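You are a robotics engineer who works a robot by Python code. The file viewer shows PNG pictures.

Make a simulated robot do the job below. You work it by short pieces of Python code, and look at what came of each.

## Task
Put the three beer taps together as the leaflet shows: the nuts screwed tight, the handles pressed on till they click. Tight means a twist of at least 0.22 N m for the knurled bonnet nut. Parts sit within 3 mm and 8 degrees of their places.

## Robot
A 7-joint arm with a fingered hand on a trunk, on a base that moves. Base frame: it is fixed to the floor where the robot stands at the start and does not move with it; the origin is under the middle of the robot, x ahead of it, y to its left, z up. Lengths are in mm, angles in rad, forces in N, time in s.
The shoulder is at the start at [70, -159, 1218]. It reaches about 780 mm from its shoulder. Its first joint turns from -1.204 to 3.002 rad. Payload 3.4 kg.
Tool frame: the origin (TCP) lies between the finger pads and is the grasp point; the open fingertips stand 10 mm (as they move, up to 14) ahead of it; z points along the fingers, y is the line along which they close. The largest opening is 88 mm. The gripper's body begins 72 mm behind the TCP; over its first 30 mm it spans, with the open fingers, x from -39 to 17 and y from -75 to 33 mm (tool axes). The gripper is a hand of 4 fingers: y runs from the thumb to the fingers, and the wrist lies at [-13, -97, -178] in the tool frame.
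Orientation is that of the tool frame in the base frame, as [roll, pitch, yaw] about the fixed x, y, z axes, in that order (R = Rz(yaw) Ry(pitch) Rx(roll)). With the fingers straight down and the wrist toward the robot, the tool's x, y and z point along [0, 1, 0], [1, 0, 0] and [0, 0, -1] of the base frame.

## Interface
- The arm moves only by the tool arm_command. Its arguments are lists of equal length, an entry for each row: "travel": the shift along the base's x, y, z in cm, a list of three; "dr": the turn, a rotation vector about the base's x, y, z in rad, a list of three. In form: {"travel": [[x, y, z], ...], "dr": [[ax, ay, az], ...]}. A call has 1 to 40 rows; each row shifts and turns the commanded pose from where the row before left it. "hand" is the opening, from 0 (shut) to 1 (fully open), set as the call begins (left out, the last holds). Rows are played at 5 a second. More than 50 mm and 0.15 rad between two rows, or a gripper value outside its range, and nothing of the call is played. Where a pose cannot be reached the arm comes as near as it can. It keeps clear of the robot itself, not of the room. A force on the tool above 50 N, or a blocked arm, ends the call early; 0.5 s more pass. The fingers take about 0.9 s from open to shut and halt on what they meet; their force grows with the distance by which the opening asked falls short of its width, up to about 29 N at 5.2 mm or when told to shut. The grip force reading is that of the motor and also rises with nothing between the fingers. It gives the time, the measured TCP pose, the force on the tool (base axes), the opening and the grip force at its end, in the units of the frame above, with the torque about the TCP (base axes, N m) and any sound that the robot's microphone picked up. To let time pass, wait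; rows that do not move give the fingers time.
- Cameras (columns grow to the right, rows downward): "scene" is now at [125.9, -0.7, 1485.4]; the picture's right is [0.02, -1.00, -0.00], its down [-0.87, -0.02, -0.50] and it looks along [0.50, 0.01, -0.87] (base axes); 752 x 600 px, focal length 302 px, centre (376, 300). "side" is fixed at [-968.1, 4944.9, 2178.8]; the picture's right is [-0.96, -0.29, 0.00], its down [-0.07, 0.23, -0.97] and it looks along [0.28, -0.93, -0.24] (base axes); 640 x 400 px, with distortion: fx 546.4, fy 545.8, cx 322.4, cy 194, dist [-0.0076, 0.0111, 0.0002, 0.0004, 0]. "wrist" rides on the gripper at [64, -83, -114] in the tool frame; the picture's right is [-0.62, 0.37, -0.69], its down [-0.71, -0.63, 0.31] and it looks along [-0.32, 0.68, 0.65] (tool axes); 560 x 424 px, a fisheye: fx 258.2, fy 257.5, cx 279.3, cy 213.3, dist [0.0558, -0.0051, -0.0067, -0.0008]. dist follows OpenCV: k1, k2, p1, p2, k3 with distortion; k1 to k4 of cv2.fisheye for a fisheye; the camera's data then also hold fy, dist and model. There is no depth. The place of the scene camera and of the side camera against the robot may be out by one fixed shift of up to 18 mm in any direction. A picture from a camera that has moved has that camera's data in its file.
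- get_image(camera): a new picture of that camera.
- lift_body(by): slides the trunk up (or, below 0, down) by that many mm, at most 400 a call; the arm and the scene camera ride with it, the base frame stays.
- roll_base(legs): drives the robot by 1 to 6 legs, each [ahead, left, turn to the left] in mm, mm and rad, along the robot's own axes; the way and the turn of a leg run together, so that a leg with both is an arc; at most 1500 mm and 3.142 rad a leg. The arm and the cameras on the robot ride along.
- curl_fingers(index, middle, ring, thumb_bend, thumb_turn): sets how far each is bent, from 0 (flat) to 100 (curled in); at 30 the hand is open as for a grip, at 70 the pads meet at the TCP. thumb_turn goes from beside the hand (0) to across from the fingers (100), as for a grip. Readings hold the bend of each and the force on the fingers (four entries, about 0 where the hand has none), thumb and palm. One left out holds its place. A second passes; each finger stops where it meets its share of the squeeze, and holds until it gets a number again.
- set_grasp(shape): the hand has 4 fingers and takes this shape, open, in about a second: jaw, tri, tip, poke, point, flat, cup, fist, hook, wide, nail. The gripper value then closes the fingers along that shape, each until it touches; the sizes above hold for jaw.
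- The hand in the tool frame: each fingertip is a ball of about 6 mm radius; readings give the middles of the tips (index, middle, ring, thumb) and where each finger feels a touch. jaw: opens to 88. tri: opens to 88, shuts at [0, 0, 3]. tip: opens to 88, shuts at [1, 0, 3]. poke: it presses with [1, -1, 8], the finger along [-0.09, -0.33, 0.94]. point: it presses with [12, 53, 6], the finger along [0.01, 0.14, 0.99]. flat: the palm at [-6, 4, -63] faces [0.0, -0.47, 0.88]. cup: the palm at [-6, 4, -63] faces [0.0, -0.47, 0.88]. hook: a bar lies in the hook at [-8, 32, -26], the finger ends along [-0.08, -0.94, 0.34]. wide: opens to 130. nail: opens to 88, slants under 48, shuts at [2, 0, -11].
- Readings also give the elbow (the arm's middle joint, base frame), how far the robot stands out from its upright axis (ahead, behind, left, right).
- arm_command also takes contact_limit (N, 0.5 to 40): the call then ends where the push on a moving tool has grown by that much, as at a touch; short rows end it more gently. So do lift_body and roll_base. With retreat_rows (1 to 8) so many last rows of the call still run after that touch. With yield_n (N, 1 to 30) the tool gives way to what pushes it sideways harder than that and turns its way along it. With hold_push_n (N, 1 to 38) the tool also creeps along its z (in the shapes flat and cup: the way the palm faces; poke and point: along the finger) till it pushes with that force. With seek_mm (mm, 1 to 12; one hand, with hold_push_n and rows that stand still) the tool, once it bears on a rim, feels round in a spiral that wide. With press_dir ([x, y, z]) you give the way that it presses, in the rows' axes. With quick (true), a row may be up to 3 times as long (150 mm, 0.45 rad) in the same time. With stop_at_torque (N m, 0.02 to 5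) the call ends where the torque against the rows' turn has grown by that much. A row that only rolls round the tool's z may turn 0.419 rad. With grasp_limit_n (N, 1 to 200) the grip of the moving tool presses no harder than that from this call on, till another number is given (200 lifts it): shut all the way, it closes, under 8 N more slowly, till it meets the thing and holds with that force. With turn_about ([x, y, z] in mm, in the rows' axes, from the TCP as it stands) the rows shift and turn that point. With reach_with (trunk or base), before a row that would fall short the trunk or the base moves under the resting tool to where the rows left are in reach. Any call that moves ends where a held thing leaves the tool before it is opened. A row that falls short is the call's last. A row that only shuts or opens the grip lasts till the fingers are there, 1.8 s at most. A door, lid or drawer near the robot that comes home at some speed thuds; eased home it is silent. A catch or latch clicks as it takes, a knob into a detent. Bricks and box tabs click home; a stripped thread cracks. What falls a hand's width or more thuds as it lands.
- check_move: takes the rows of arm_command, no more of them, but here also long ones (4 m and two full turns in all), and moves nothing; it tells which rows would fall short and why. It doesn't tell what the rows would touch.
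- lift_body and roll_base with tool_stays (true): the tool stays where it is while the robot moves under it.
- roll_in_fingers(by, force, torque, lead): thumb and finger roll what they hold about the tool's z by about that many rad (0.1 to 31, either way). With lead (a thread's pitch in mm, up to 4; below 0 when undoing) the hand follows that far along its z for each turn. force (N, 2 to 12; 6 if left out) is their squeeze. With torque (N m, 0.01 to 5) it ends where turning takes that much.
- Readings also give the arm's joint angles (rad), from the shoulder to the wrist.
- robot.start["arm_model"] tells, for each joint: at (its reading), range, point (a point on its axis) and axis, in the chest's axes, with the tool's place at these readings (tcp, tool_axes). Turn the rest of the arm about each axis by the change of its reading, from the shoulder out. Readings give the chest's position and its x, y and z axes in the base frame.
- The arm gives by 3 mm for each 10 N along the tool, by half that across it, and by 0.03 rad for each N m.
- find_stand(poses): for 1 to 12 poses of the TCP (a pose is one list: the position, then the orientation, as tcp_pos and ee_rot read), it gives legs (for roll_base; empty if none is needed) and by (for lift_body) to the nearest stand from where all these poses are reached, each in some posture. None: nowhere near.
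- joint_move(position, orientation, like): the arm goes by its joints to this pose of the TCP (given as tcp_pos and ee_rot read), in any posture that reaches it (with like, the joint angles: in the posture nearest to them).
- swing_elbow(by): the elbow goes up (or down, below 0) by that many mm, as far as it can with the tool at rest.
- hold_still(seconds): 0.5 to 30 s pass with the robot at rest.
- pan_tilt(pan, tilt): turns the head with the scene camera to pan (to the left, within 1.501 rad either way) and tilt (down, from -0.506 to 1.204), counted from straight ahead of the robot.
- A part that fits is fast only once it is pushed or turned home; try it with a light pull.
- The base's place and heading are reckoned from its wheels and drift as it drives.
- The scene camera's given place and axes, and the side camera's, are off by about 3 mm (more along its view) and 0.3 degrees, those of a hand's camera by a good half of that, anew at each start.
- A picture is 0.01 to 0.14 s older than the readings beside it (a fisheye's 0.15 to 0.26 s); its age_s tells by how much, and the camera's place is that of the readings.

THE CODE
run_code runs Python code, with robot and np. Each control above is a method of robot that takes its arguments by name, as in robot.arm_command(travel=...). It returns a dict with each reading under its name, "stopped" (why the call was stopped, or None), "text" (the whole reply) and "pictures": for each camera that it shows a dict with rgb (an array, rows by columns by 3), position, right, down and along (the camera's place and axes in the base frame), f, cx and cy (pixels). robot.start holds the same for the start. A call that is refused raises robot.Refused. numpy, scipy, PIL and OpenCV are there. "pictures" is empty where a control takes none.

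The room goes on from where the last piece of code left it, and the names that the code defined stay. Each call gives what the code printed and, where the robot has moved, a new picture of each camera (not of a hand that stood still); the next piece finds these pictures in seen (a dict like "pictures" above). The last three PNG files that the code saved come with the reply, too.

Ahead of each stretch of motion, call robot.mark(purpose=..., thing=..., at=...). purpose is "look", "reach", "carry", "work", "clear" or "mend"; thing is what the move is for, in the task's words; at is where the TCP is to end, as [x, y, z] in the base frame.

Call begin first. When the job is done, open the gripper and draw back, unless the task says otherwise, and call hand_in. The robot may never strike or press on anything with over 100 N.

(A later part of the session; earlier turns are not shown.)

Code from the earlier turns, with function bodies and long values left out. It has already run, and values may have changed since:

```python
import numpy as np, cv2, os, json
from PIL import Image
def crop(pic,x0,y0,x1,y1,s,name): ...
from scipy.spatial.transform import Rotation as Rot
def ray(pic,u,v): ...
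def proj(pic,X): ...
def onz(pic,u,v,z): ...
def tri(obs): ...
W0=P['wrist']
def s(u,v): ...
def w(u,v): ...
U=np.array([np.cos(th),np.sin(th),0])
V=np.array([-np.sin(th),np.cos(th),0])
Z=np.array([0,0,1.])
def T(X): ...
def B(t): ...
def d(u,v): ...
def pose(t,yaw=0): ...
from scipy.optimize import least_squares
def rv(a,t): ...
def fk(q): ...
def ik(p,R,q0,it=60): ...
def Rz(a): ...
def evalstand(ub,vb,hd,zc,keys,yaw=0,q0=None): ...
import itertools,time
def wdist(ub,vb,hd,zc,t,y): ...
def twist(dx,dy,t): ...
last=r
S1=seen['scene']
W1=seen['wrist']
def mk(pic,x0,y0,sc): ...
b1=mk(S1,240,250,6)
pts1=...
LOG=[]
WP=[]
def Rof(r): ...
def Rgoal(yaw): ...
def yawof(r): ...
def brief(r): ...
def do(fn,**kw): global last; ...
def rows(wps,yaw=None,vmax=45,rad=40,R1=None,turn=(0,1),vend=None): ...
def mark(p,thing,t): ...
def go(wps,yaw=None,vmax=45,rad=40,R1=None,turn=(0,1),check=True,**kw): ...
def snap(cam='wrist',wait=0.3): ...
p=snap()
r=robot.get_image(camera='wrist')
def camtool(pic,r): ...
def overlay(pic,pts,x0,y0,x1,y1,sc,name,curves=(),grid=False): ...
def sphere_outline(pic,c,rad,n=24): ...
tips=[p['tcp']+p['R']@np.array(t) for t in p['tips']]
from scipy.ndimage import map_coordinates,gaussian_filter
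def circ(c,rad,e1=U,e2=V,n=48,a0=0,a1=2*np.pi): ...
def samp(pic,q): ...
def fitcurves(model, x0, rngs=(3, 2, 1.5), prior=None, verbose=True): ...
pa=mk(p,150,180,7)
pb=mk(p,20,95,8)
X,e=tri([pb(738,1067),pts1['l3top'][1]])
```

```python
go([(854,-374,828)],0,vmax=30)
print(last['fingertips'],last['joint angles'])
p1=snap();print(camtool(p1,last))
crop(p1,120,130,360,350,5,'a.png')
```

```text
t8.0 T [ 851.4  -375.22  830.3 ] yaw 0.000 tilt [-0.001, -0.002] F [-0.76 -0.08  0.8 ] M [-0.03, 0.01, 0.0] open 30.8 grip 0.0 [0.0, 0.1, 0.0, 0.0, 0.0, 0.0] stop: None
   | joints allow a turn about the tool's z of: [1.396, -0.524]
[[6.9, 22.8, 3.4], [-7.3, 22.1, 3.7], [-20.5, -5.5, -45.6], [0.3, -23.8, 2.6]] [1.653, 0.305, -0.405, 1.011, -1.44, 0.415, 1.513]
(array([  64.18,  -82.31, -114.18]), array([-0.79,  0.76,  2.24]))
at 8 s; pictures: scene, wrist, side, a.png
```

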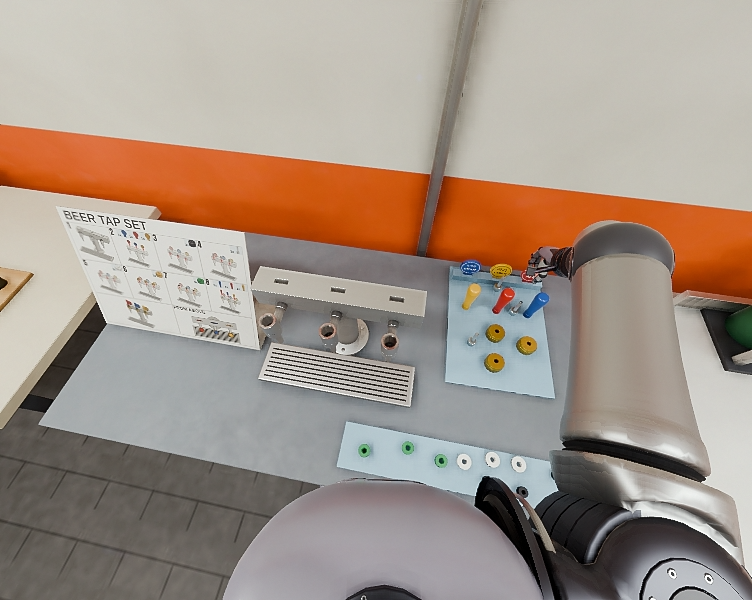

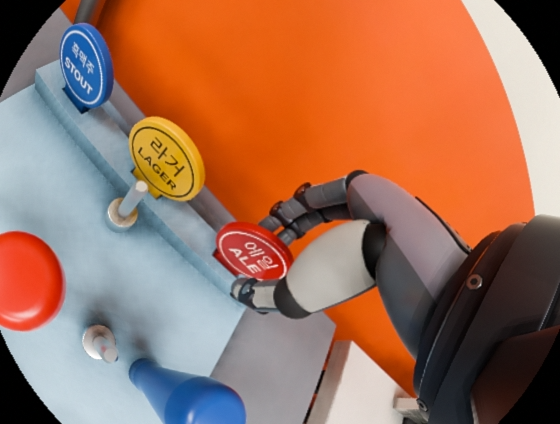

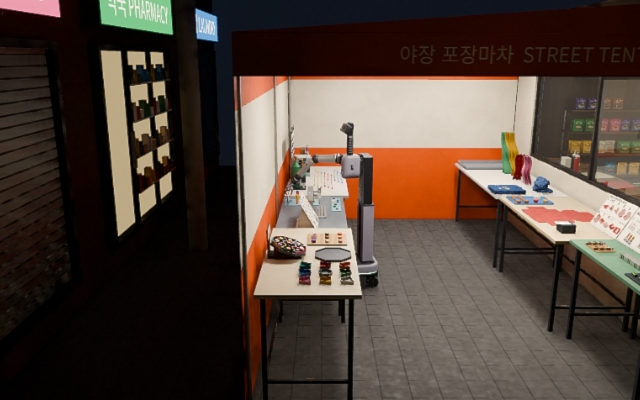

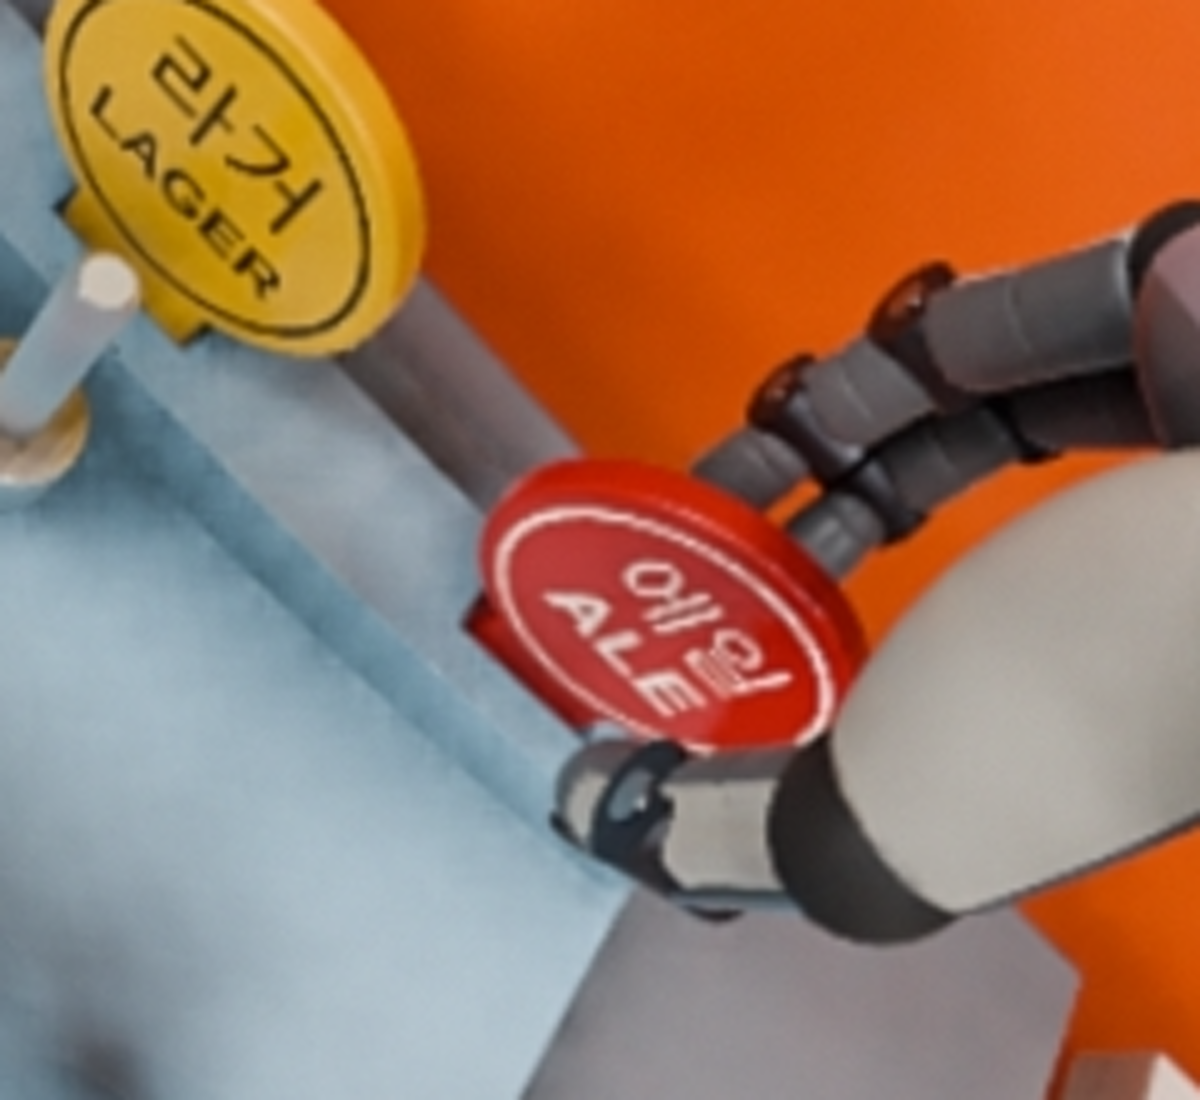

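```python
pc1=mk(p1,120,130,5)
def bfit(k,x0,views,a=(0,2*np.pi)):
    return fitcurves(lambda x:[(pc,circ(B(x[:3]),x[3],V,Z,a0=a[0],a1=a[1]),'dark' if k=='bY' else 'bright') for pc in views],x0)
XB=tri([pb(378,359),(p1,82,65)]);XY=tri([pb(860,912),(p1,163,160)]);XR=tri([pa(310,653),pc1(665,635)])
for k,(X,e) in zip(('bB','bY','bR'),(XB,XY,XR)):
    print(k,T(X),e);globals()['x'+k]=bfit(k,np.r_[T(X),21],(p,p1))
print('l3top',*[T(a) if i==0 else a for i,a in enumerate(tri([pb(738,1067),pc1(108,281)]))])
print('slotcornerY',*[T(a) if i==0 else a for i,a in enumerate(tri([pb(712,926),pc1(55,208)]))])
print('slotcornerY2',*[T(a) if i==0 else a for i,a in enumerate(tri([pb(869,1082),pc1(187,347)]))])
print('slotcornerR',*[T(a) if i==0 else a for i,a in enumerate(tri([pa(139,629),pc1(462,627)]))])
print('table corner',*[T(a) if i==0 else a for i,a in enumerate(tri([pa(968,1026),pc1(1082,976)]))])
for l in LOG: print(l[2].get('chest position'),l[2].get('chest axes'))
print(T(p['position']),T(p1['position']),T(seen['scene']['position']),T(S1['position']))
overlay(p1,[],40,10,320,330,4,'a.png',[circ(B(x[:3]),x[3],V,Z) for x in (xbB,xbY,xbR)])
```

```text
bB [ 853.91 -213.89  821.02] [1.6, 1.6]
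fit [ 851.53 -217.19  822.09   22.14] med px 0.09
bY [ 850.26 -293.33  828.22] [1.0, 1.0]
fit [ 851.24 -292.14  823.16   22.42] med px 0.10
bR [ 851.76 -369.53  825.14] [0.3, 0.3]
fit [ 852.49 -371.15  821.42   22.11] med px 0.19
l3top [ 829.79 -296.39  829.36] [1.3, 1.3]
slotcornerY [ 851.28 -280.14  791.08] [1.5, 1.5]
slotcornerY2 [ 850.35 -305.36  794.37] [1.2, 1.2]
slotcornerR [ 849.37 -357.09  796.17] [0.6, 0.6]
table corner [ 908.76 -546.85  759.58] [0.3, 0.3]
[219.3, -3.4, 1216.4] [[0.9041, 0.4273, -0.0002], [-0.4273, 0.9041, 0.0016], [0.0008, -0.0014, 1.0]]
[219.9, -3.0, 1217.5] [[0.9041, 0.4274, -0.0009], [-0.4274, 0.9041, 0.0014], [0.0014, -0.0008, 1.0]]
[220.1, -3.9, 1215.9] [[0.9041, 0.4274, -0.001], [-0.4274, 0.9041, 0.0014], [0.0015, -0.0009, 1.0]]
[ 767.31 -309.25 1028.9 ] [ 769.12 -310.85  944.4 ] [ 333.76  -48.29 1483.3 ] [ 334.03  -48.79 1485.3 ]
at 8 s; pictures: a.png
```

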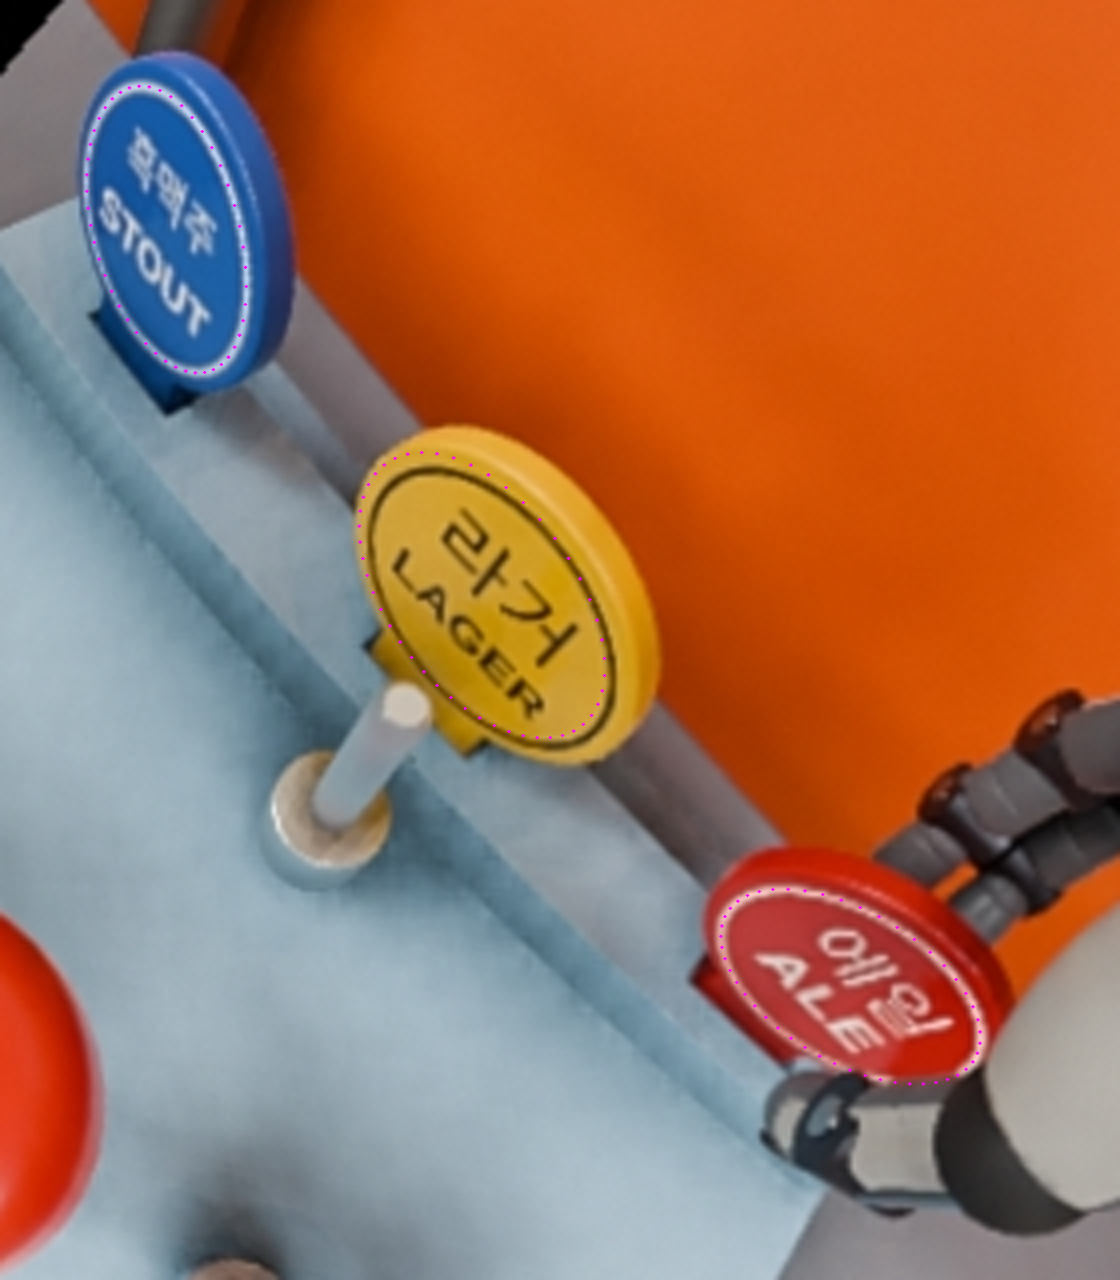

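```python
S2=seen['scene']
def gray(pc): return cv2.cvtColor(pc['rgb'],cv2.COLOR_RGB2GRAY)
def track(a,b,box,n=200):
    m=np.zeros(a['rgb'].shape[:2],np.uint8);m[box[1]:box[3],box[0]:box[2]]=255
    f=cv2.goodFeaturesToTrack(gray(a),n,0.02,5,mask=m)
    g,st,er=cv2.calcOpticalFlowPyrLK(gray(a),gray(b),f,None,winSize=(15,15),maxLevel=1)
    ok=st[:,0]==1;return f[ok,0],g[ok,0]
for box in [(50,200,250,350),(250,260,430,410),(440,300,550,400),(340,420,540,475)]:
    f,g=track(S1,S2,box)
    pred=np.array([proj(S2,onz(S1,*a,800)) for a in f])
    print(np.median(g-f,0),'pred',np.median(pred-f,0))
S3=snap('scene',0.5);WP.pop()
for box in [(50,200,250,350),(250,260,430,410)]:
    f,g=track(S2,S3,box);print(np.median(g-f,0),S3['position']-S2['position'])
p1b=snap();WP.pop()
f,g=track(p1,p1b,(40,10,220,330));print(np.median(g-f,0),p1b['position']-p1['position'])
f,g=track(p1,seen['wrist'],(40,10,220,330));print(np.median(g-f,0))
def relfit(pairs,a,b):
    def res(x):
        bb=dict(b);Rr=Rot.from_rotvec(x[3:]).as_matrix()
        bb['position']=b['position']+B(x[:3])
        for k in('right','down','along'):bb[k]=Rr@b[k]
        o=[]
        for (pa_,pb_) in pairs:
            o1,d1=ray(a,*pa_[1:]);o2,d2=ray(bb,*pb_[1:]);n=np.cross(d1,d2);o.append((o2-o1)@n/np.linalg.norm(n)/0.15)
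        return np.r_[o,x[:3]/1.5,x[3:]/0.002]
    print(res(np.zeros(6))[:len(pairs)]*.15);s_=least_squares(res,np.zeros(6));print(s_.x[:3],s_.x[3:]*1000,s_.fun[:len(pairs)]*.15)
relfit([(pb(738,1067),pc1(108,281)),(pb(712,926),pc1(55,208)),(pb(869,1082),pc1(187,347)),(pa(139,629),pc1(462,627)),(pa(968,1026),pc1(1082,976)),(pb(416,590),mk(p1,40,10,4)(167,414)),(pb(289,431),mk(p1,40,10,4)(91,316))],p,p1)
```

```text
[-0.49 -0.54] pred [-0.38 -0.47]
[ 1.09 -0.01] pred [ 0.01 -0.3 ]
[ 0.37 -0.27] pred [ 0.36 -0.35]
[ 0.3  -0.06] pred [ 0.32 -0.1 ]
[ 0.01 -0.01] [0. 0. 0.]
[ 0.01 -0.  ] [0. 0. 0.]
[ 0.   -0.01] [0. 0. 0.]
[0.   0.01]
[ 2.57  2.92  2.37  1.15 -0.61  2.67  3.11]
[-1.72  2.23  0.21] [ 0.67  1.15 -0.52] [-0.06  0.11 -0.05  0.11 -0.06 -0.27  0.24]
at 8 s; pictures: none, as the robot has not moved
```

```python
crop(p1,60,160,180,380,6,'a.png');crop(p,60,200,180,400,6,'b.png')
```

```text
at 8 s; pictures: a.png, b.png
```

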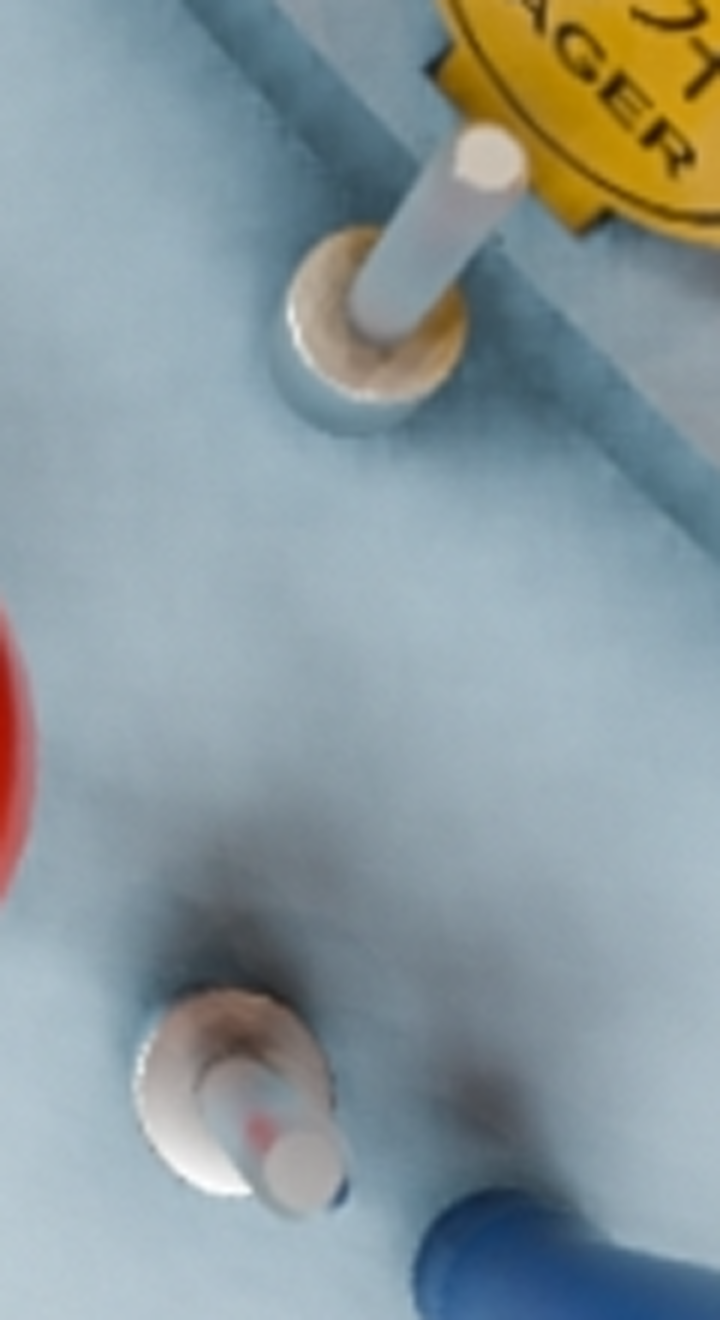

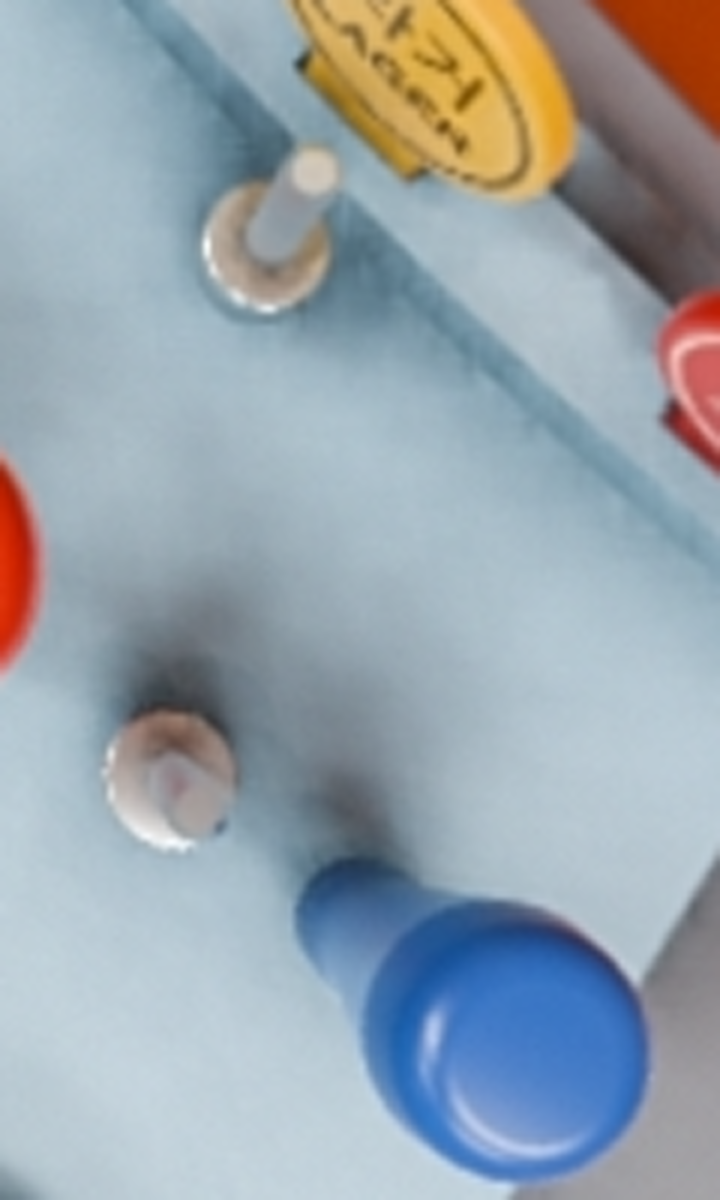

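```python
a_=mk(p1,60,160,6);b_=mk(p,60,200,6)
for n,(t1,f1,t0,f0) in {'l3':((489,157),(377,315),(314,171),(267,247)),'l2':((304,1172),(234,1091),(197,811),(170,780))}.items():
    print(n,'p1',T(onz(*a_(*t1),828)),T(onz(*a_(*f1),784)),' p',T(onz(*b_(*t0),828)),T(onz(*b_(*f0),784)))
    print('   ',T(tri([a_(*t1),b_(*t0)])[0]),T(tri([a_(*f1),b_(*f0)])[0]))
```

```text
l3 p1 [ 830.73 -297.44  828.  ] [ 831.51 -297.06  784.  ]  p [ 829.94 -295.17  828.  ] [ 829.85 -295.2   784.  ]
    [ 829.74 -296.44  829.43] [ 827.76 -296.78  793.07]
l2 p1 [ 763.9 -336.   828. ] [ 764.13 -335.86  784.  ]  p [ 761.91 -334.37  828.  ] [ 761.75 -334.3   784.  ]
    [ 763.37 -332.95  841.11] [ 763.52 -332.28  805.65]
at 8 s; pictures: none, as the robot has not moved
```

```python
def step(ds,drs=None,**kw):
    ds=np.atleast_2d(np.array(ds,float))
    return do('arm_command',travel=[(B(x)/10).tolist() for x in ds],dr=drs if drs is not None else [[0,0,0]]*len(ds),**kw)
step([[1.5,2,0],[0,0,0],[0,0,0],[0,0,0]],hand=0,grasp_limit_n=18)
print(last['fingertips'],last['text'])
p2=snap();crop(p2,160,170,340,350,6,'a.png')
```

```text
t9.5 T [ 854.35 -374.45  830.5 ] yaw 0.000 tilt [-0.001, -0.002] F [ 1.29  0.13 -0.6 ] M [-0.02, -0.04, -0.01] open 2.6 grip 18.4 [6.0, 4.6, 0.1, 0.0, 9.2, 0.1] stop: None
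   | mean force: [0.65, 0.37, 0.18]
   | touch: [[8.4, 5.3, 3.6], [-7.4, 5.0, 3.1], -, [0.5, -1.0, 1.9]]
   | joints allow a turn about the tool's z of: [0.349, -0.524]
[[7.7, 8.0, 3.0], [-6.9, 9.0, 3.1], [-21.1, -5.6, -47.6], [-0.3, -6.0, 1.3]] time_s: 9.5
tcp_pos: [926.5, -108.3, 830.5]
ee_rot: [-3.141, 0.002, 1.868]
contact_force: [1.2, 0.5, -0.6]
mean force: [0.65, 0.37, 0.18]
wrist_torque: [-0.02, -0.04, -0.01]
opening: 2.6
finger_force: 18.4
shape: tri
bend: [68.0, 68.0, 96.0, 71.0, 100.0]
finger forces: [6.0, 4.6, 0.1, 0.0, 9.2, 0.1]
fingertips: [[7.7, 8.0, 3.0], [-6.9, 9.0, 3.1], [-21.1, -5.6, -47.6], [-0.3, -6.0, 1.3]]
touch: [[8.4, 5.3, 3.6], [-7.4, 5.0, 3.1], -, [0.5, -1.0, 1.9]]
joint angles: [1.651, 0.304, -0.405, 1.007, -1.44, 0.414, 1.517]
elbow: [630.2, -84.8, 1209.4]
joints allow a turn about the tool's z of: [0.349, -0.524]
trunk travel left (down, up): [-840.0, 0.0]
robot x, y, heading: [219.8, -2.5, 0.438]
stands out: [636.0, 245.0, 250.0, 443.0]
chest position: [220.6, -3.9, 1215.9]
chest axes: [[0.9041, 0.4274, -0.0013], [-0.4274, 0.9041, 0.0016], [0.0019, -0.0009, 1.0]]
head pan, tilt: [0.023, 1.047]
at 9 s; pictures: scene, wrist, side, a.png
```

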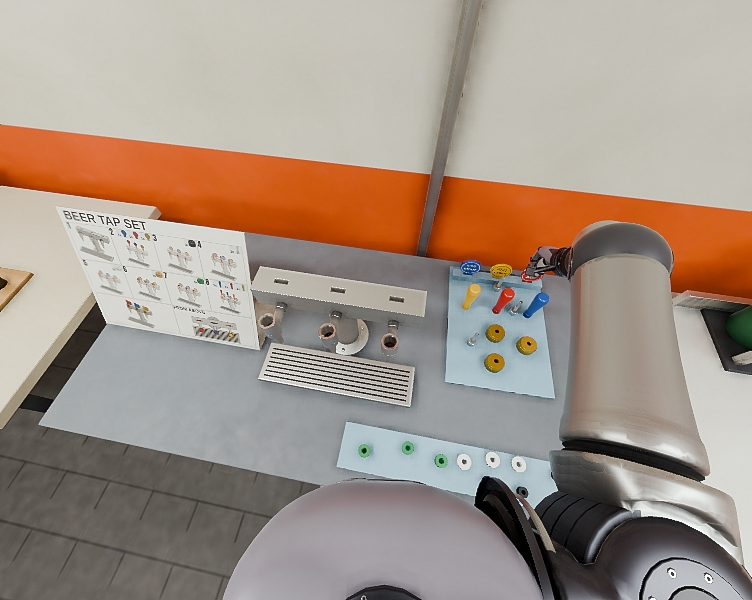

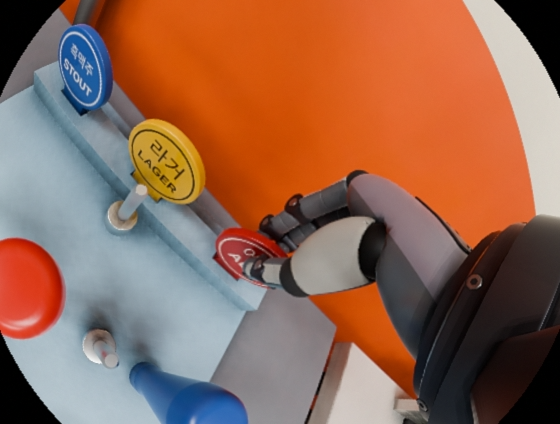

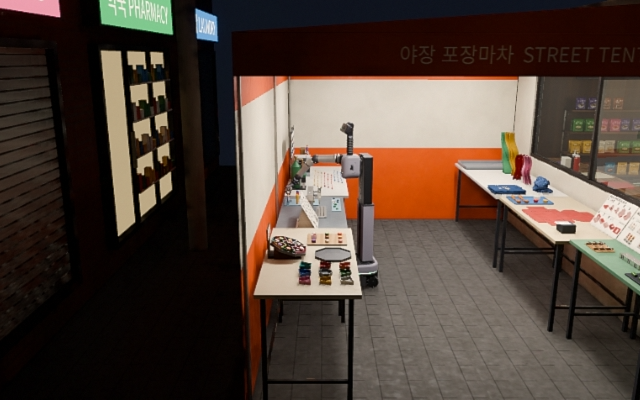

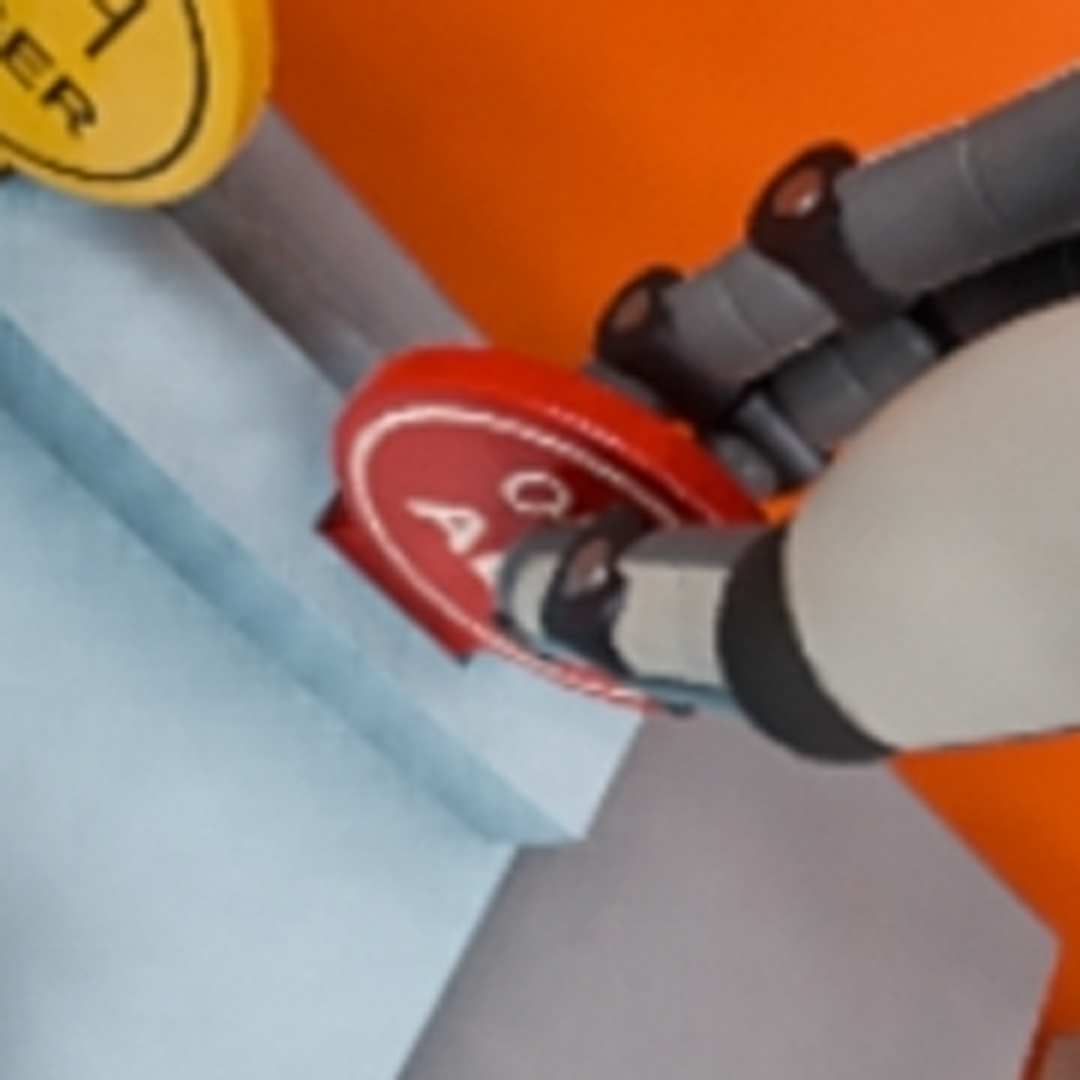

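```python
mark('carry','red badge',(630,192,1025))
u0=T(last['tcp_pos'])
go([u0+[0,0,90],(740,-220,1080),(630,110,1090)],0,rad=70)
print(last['fingertips'],last['joint angles'])
p3=snap();crop(p3,0,0,380,424,3,'a.png');crop(p3,180,190,320,320,8,'b.png')
```

```text
t14.6 T [ 628.23  110.76 1088.3 ] yaw 0.001 tilt [-0.002, 0.006] F [ 0.57  0.14 -0.8 ] M [0.04, 0.01, 0.0] open 2.5 grip 18.2 [8.4, 7.6, 0.0, 0.1, 16.0, 0.0] stop: None
   | touch: [[7.4, 4.2, 3.6], [-7.2, 3.5, 2.9], -, [0.0, -1.8, 1.5]]
   | joints allow a turn about the tool's z of: [0.175, -3.665]
[[7.5, 7.4, 3.1], [-6.7, 6.9, 3.2], [-20.7, -5.1, -55.5], [0.8, -5.1, 2.7]] [2.599, -0.166, 0.853, 1.848, -1.283, -0.831, 1.855]
at 15 s; pictures: scene, wrist, side, a.png, b.png
```

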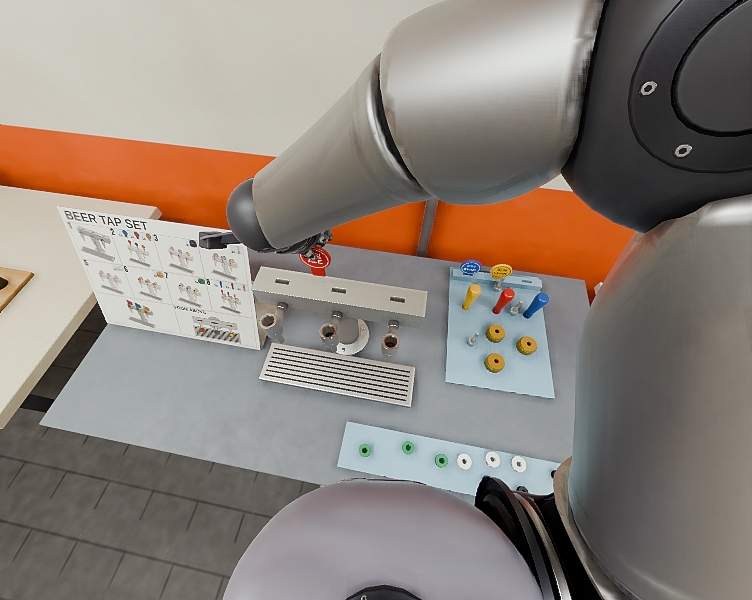

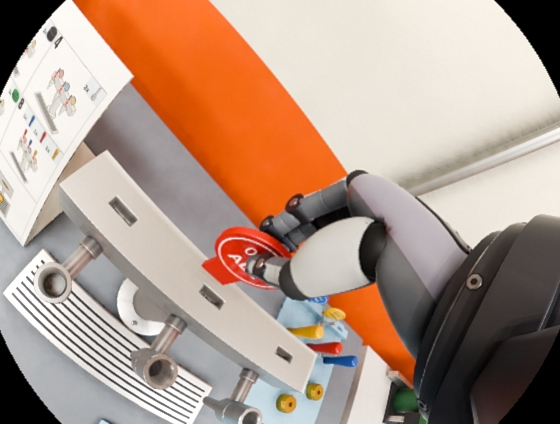

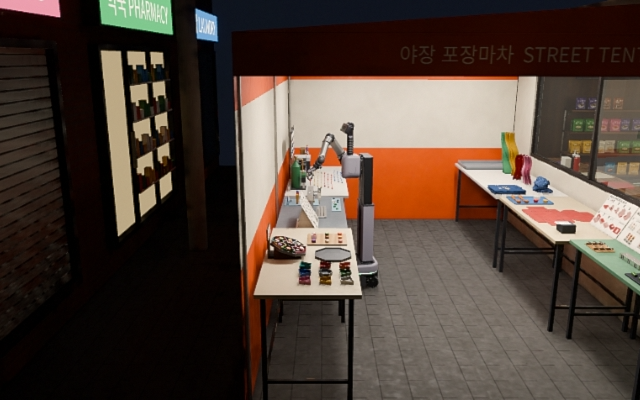

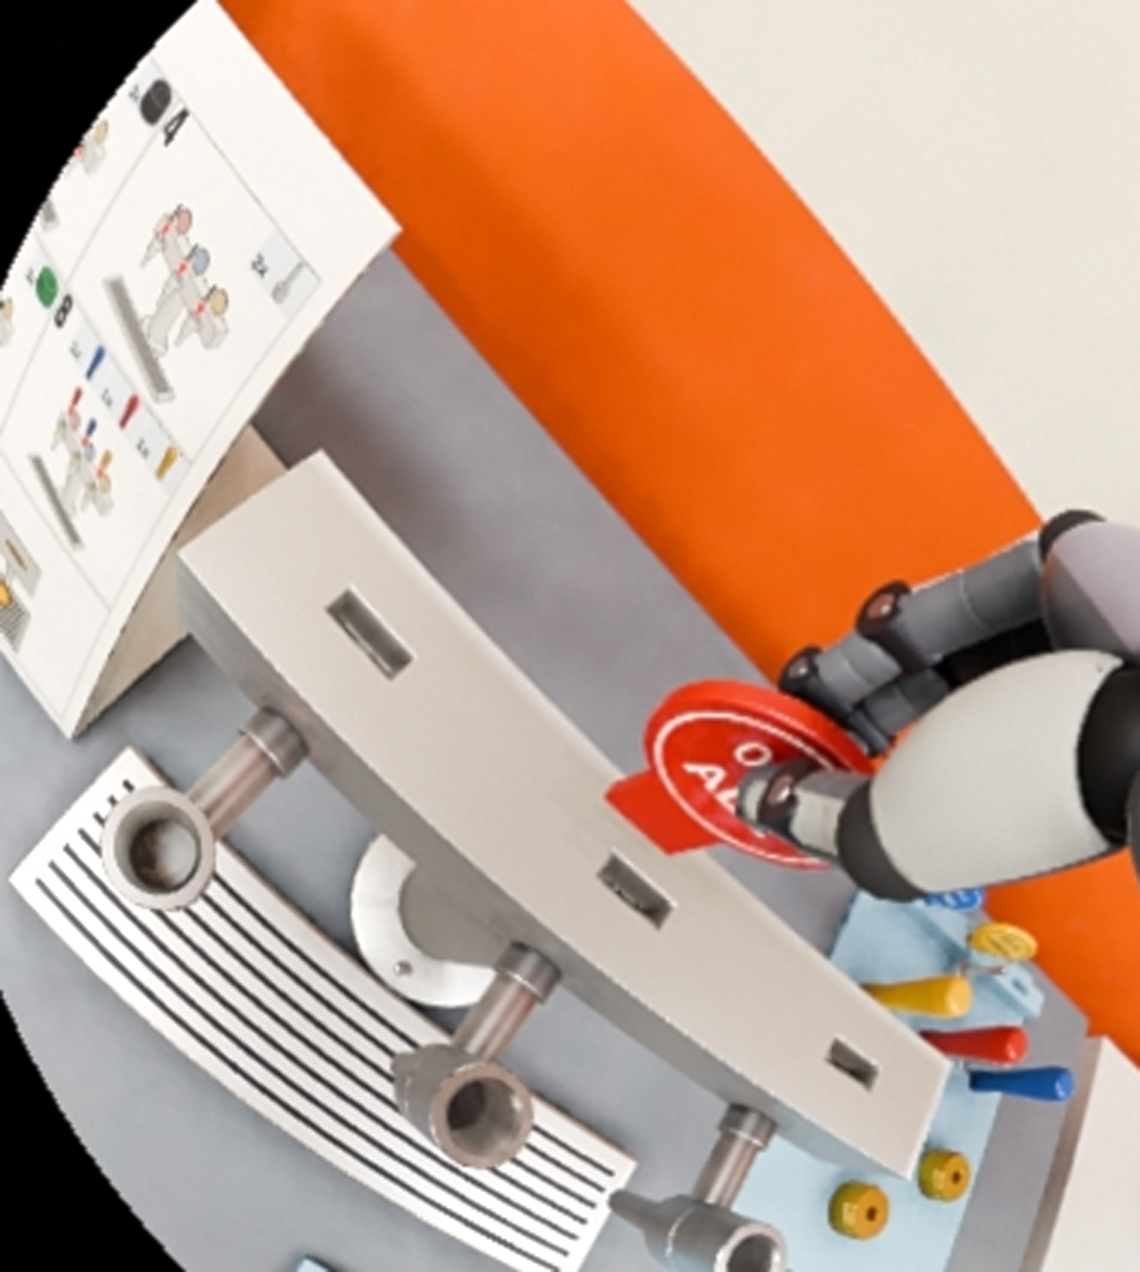

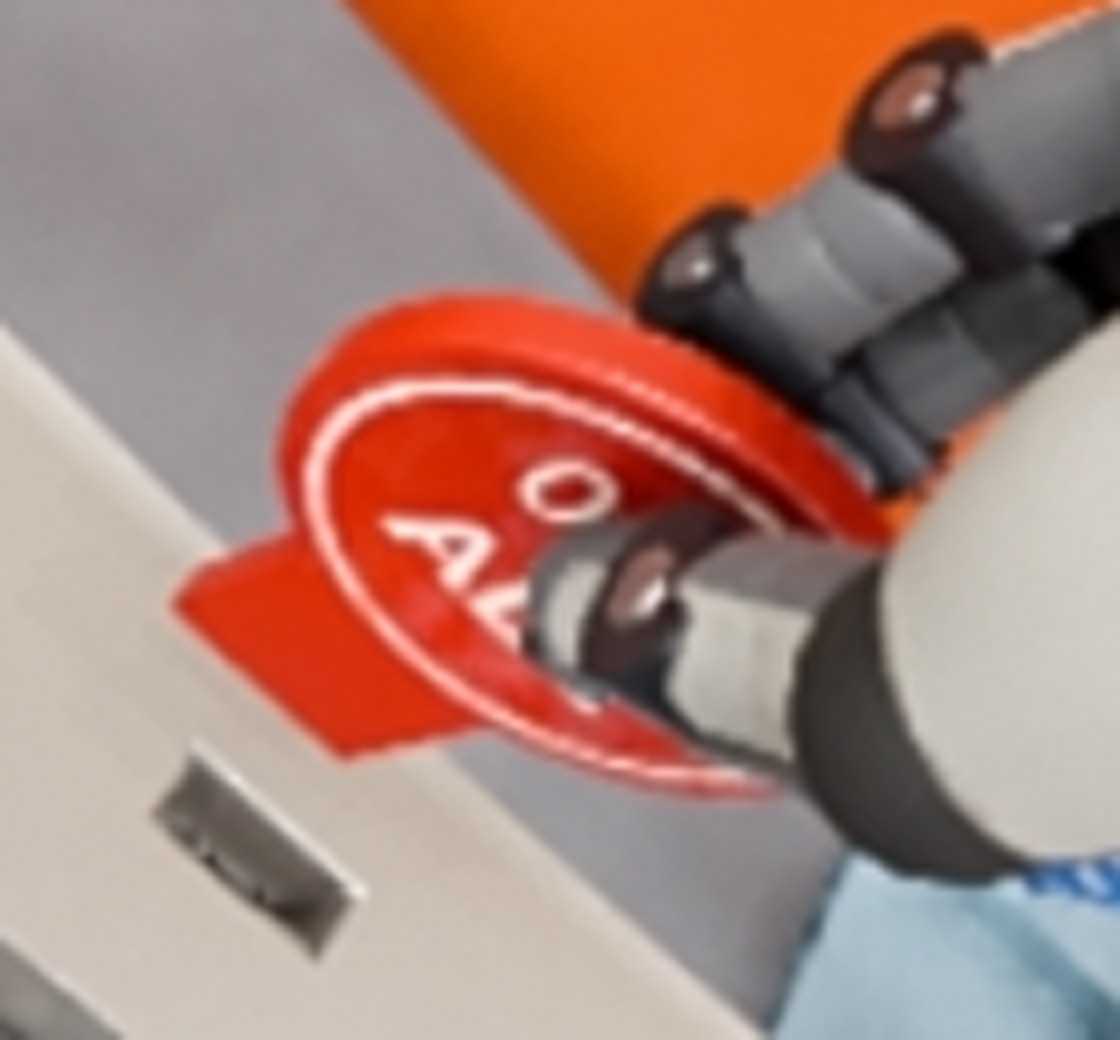

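```python
S3=seen['scene']
a3=mk(p3,0,0,3);b3=mk(p3,180,190,8)
for k,a,b in [('tap1',(163,428),(158,848)),('tap2',(526,487),(483,1112)),('sl1',(249,190),(369,633)),('sl2',(589,243),(637,891)),('sl3',(940,298),(852,1062)),('barFL',(66,240),(179,552)),('barFR',(1107,402),(909,1177)),('barBR',(1120,250),(951,1066)),('barBL',(124,100),(321,449)),('trayFL',(110,772),(9,878))]:
    X,e=tri([b1(*a),a3(*b)]);print(k,T(X),e)
# badge pose in world for picture
def badge_axes(x):
    Rb=Rot.from_rotvec(B(x[3:6])).as_matrix();return B(x[:3]),Rb@U,Rb@V,Rb@Z
def fit_held(pic,kind,x0,arcs=((0.55*np.pi,-0.8*np.pi),),RR=22.1):
    def model(x):
        c,eu,ev,ez=badge_axes(np.r_[x[:3],0,x[3],x[4]])
        return [(pic,circ(c,RR,ev,ez,n=70,a0=-0.75*np.pi,a1=0.5*np.pi),kind)]
    x=fitcurves(model,x0,rngs=(5,3,2,1.5),prior=lambda x:np.array([x[4]/0.05*.3]))
    return x,model(x)[0][1]
tc=T(p3['position'])+[83.5,-64.2,-114.6]
xh,C=fit_held(p3,'bright',np.r_[tc+[-1,1.5,-8],0,0]);print('rel to cam-derived tcp',xh[:3]-tc,'tilt',xh[3:]*57.3)
c,eu,ev,ez=badge_axes(np.r_[xh[:3],0,xh[3],xh[4]])
for q in [(171,603),(343,763)]:
    o,d_=ray(*b3(*q))
    for off in (0,1,2):
        X=o+d_*((c+off*eu-o)@eu)/(d_@eu);print(off,T(X),(X-c)@ev,(X-c)@ez)
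overlay(p3,[],180,190,320,320,8,'b.png',[C])
crop(p3,20,170,150,320,8,'a.png')
```

```text
tap1 [547.53 197.39 970.12] [0.5, 0.5]
tap2 [547.17  80.55 967.71] [0.2, 0.2]
sl1 [632.69 195.74 978.7 ] [0.2, 0.2]
sl2 [632.37  79.48 976.  ] [0.5, 0.5]
sl3 [631.97 -37.54 973.3 ] [0.7, 0.7]
barFL [607.88 252.7  971.75] [0.3, 0.3]
barFR [603.52 -94.58 972.16] [0.9, 0.9]
barBR [657.69 -93.55 974.94] [1.8, 1.8]
barBL [660.95 249.56 979.61] [0.1, 0.1]
trayFL [483.59 264.35 763.42] [0.8, 0.8]
fit [ 668.92   93.48 1014.42    0.2     0.24] med px 0.11
rel to cam-derived tcp [ 40.92 -16.43 -74.68] tilt [11.25 14.03]
0 [655.82 103.57 962.47] 11.69998361491203 -53.251611758493134
1 [656.64 103.05 960.69] 10.954456357834756 -54.8519526299214
2 [657.46 102.52 958.91] 10.208929100757372 -56.45229350134965
0 [662.53  64.26 946.49] -28.432128023610197 -68.56347500336634
1 [663.4   63.45 944.59] -29.473883722466336 -70.27683782167375
2 [664.27  62.64 942.7 ] -30.51563942132248 -71.99020063998117
at 15 s; pictures: b.png, a.png
```

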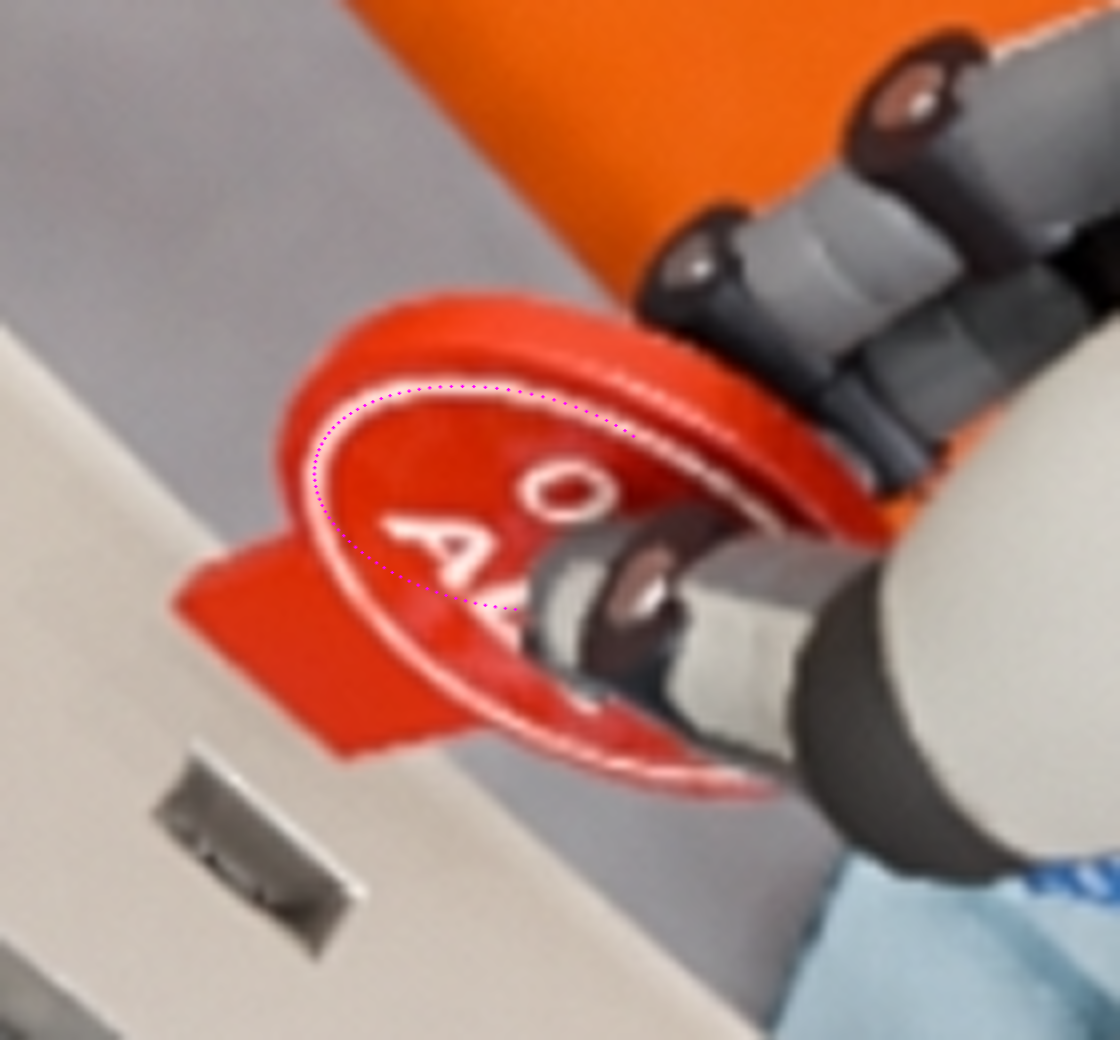

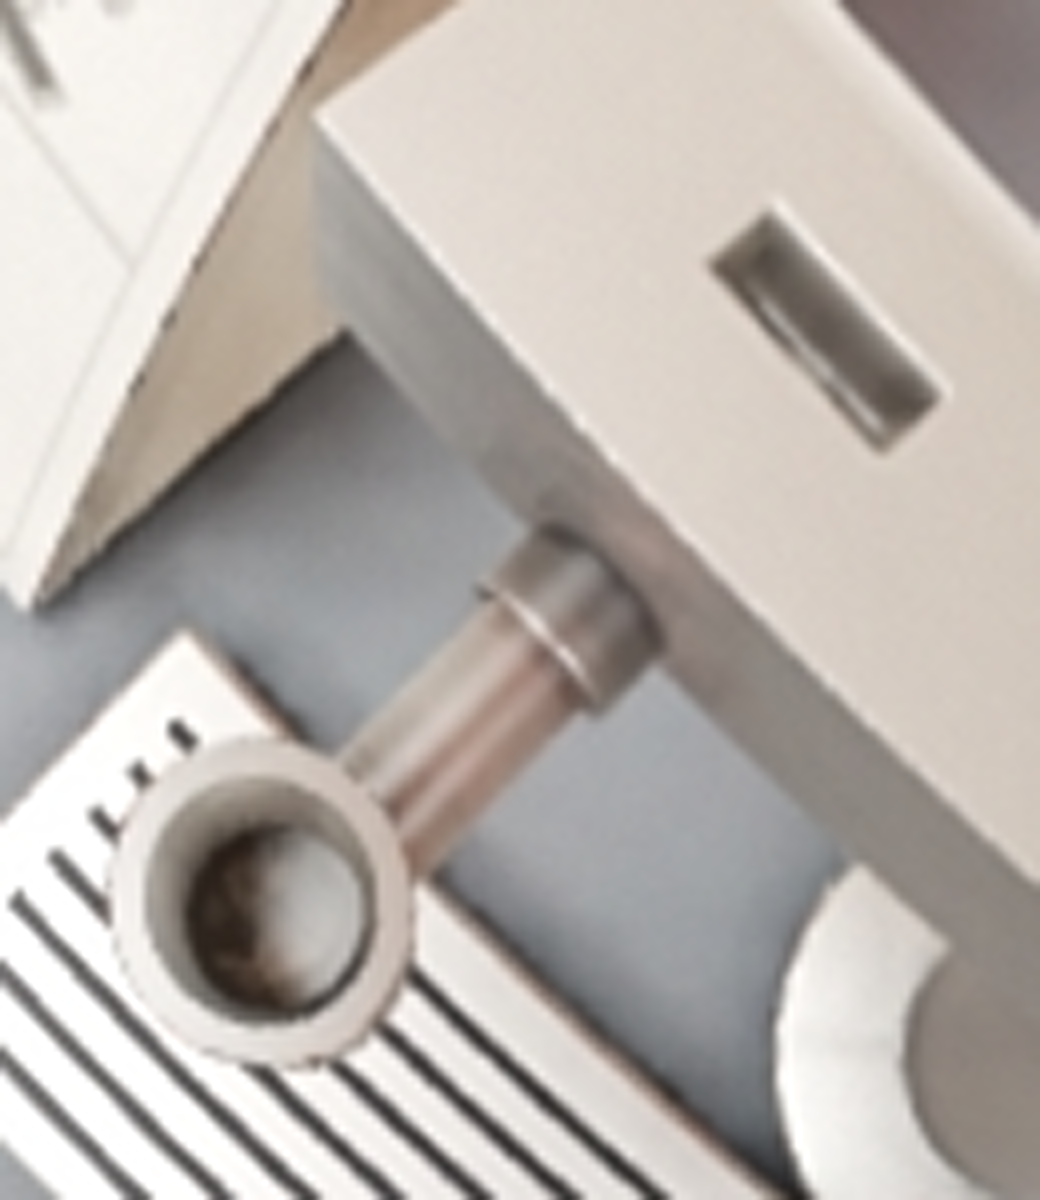

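```python
def seed_badge(obs,x0,RR=22.1):
    def res(x):
        c,eu,ev,ez=badge_axes(np.r_[x[:3],0,x[3],x[4]]);o_=[]
        for ob in obs:
            o,d_=ray(*ob);X=o+d_*((c-o)@eu)/(d_@eu);o_.append(np.linalg.norm(X-c)-RR)
        return np.r_[o_,x[4]/0.1*.3]
    return least_squares(res,x0).x
x0=seed_badge([b3(*q) for q in [(315,480),(380,398),(460,386),(620,428),(760,515),(345,580),(430,675),(560,750),(690,778)]],np.r_[tc+[-1,1.5,-8],0,0]);print(x0[:3]-tc,x0[3:]*57.3)
def fit_held(pic,kind,x0,RR=22.1,rngs=(2,1.5)):
    def model(x):
        c,eu,ev,ez=badge_axes(np.r_[x[:3],0,x[3],x[4]])
        return [(pic,circ(c,RR,ev,ez,n=80,a0=-0.85*np.pi,a1=0.62*np.pi),kind)]
    x=fitcurves(model,x0,rngs=rngs,prior=lambda x:np.array([x[4]/0.05*.3]))
    return x,model(x)[0][1]
xh,C=fit_held(p3,'bright',x0);print('rel to cam-derived tcp',xh[:3]-tc,'tilt',xh[3:]*57.3)
c,eu,ev,ez=badge_axes(np.r_[xh[:3],0,xh[3],xh[4]])
for q in [(171,603),(343,763)]:
    o,d_=ray(*b3(*q))
    for off in (0,1,2):
        X=o+d_*((c+off*eu-o)@eu)/(d_@eu);print(off,T(X),(X-c)@ev,(X-c)@ez)
overlay(p3,[],180,190,320,320,8,'b.png',[C])
e3=mk(p3,20,170,8)
for q in [(706,264),(772,202),(948,397),(885,456)]: print(T(onz(*e3(*q),976)))
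for q in [(151,812),(194,748),(360,897),(316,962)]: print(T(onz(*b3(*q),976)))
```

```text
[-4.03  2.61 -8.79] [ 3.42 -0.15]
fit [ 623.07  113.3  1082.09    0.04    0.01] med px 0.06
rel to cam-derived tcp [-4.93  3.39 -7.01] tilt [2.32 0.41]
0 [ 621.18  125.52 1037.54] 12.227827178391868 -44.59177919742445
1 [ 622.1   124.93 1035.54] 11.635586586560715 -46.55468355354278
2 [ 623.02  124.35 1033.53] 11.043345994729561 -48.51758790966088
0 [ 621.29  102.64 1036.35] -10.652293432378219 -45.77453015360182
1 [ 622.22  101.78 1034.34] -11.520189063375504 -47.7516840526616
2 [ 623.14  100.92 1032.32] -12.388084694372703 -49.728837951721154
[628.58 210.35 976.  ]
[639.39 210.73 976.  ]
[638.55 180.95 976.  ]
[628.17 181.27 976.  ]
[627.25  94.56 976.  ]
[637.18  94.55 976.  ]
[636.39  65.23 976.  ]
[625.87  65.88 976.  ]
at 15 s; pictures: b.png
```

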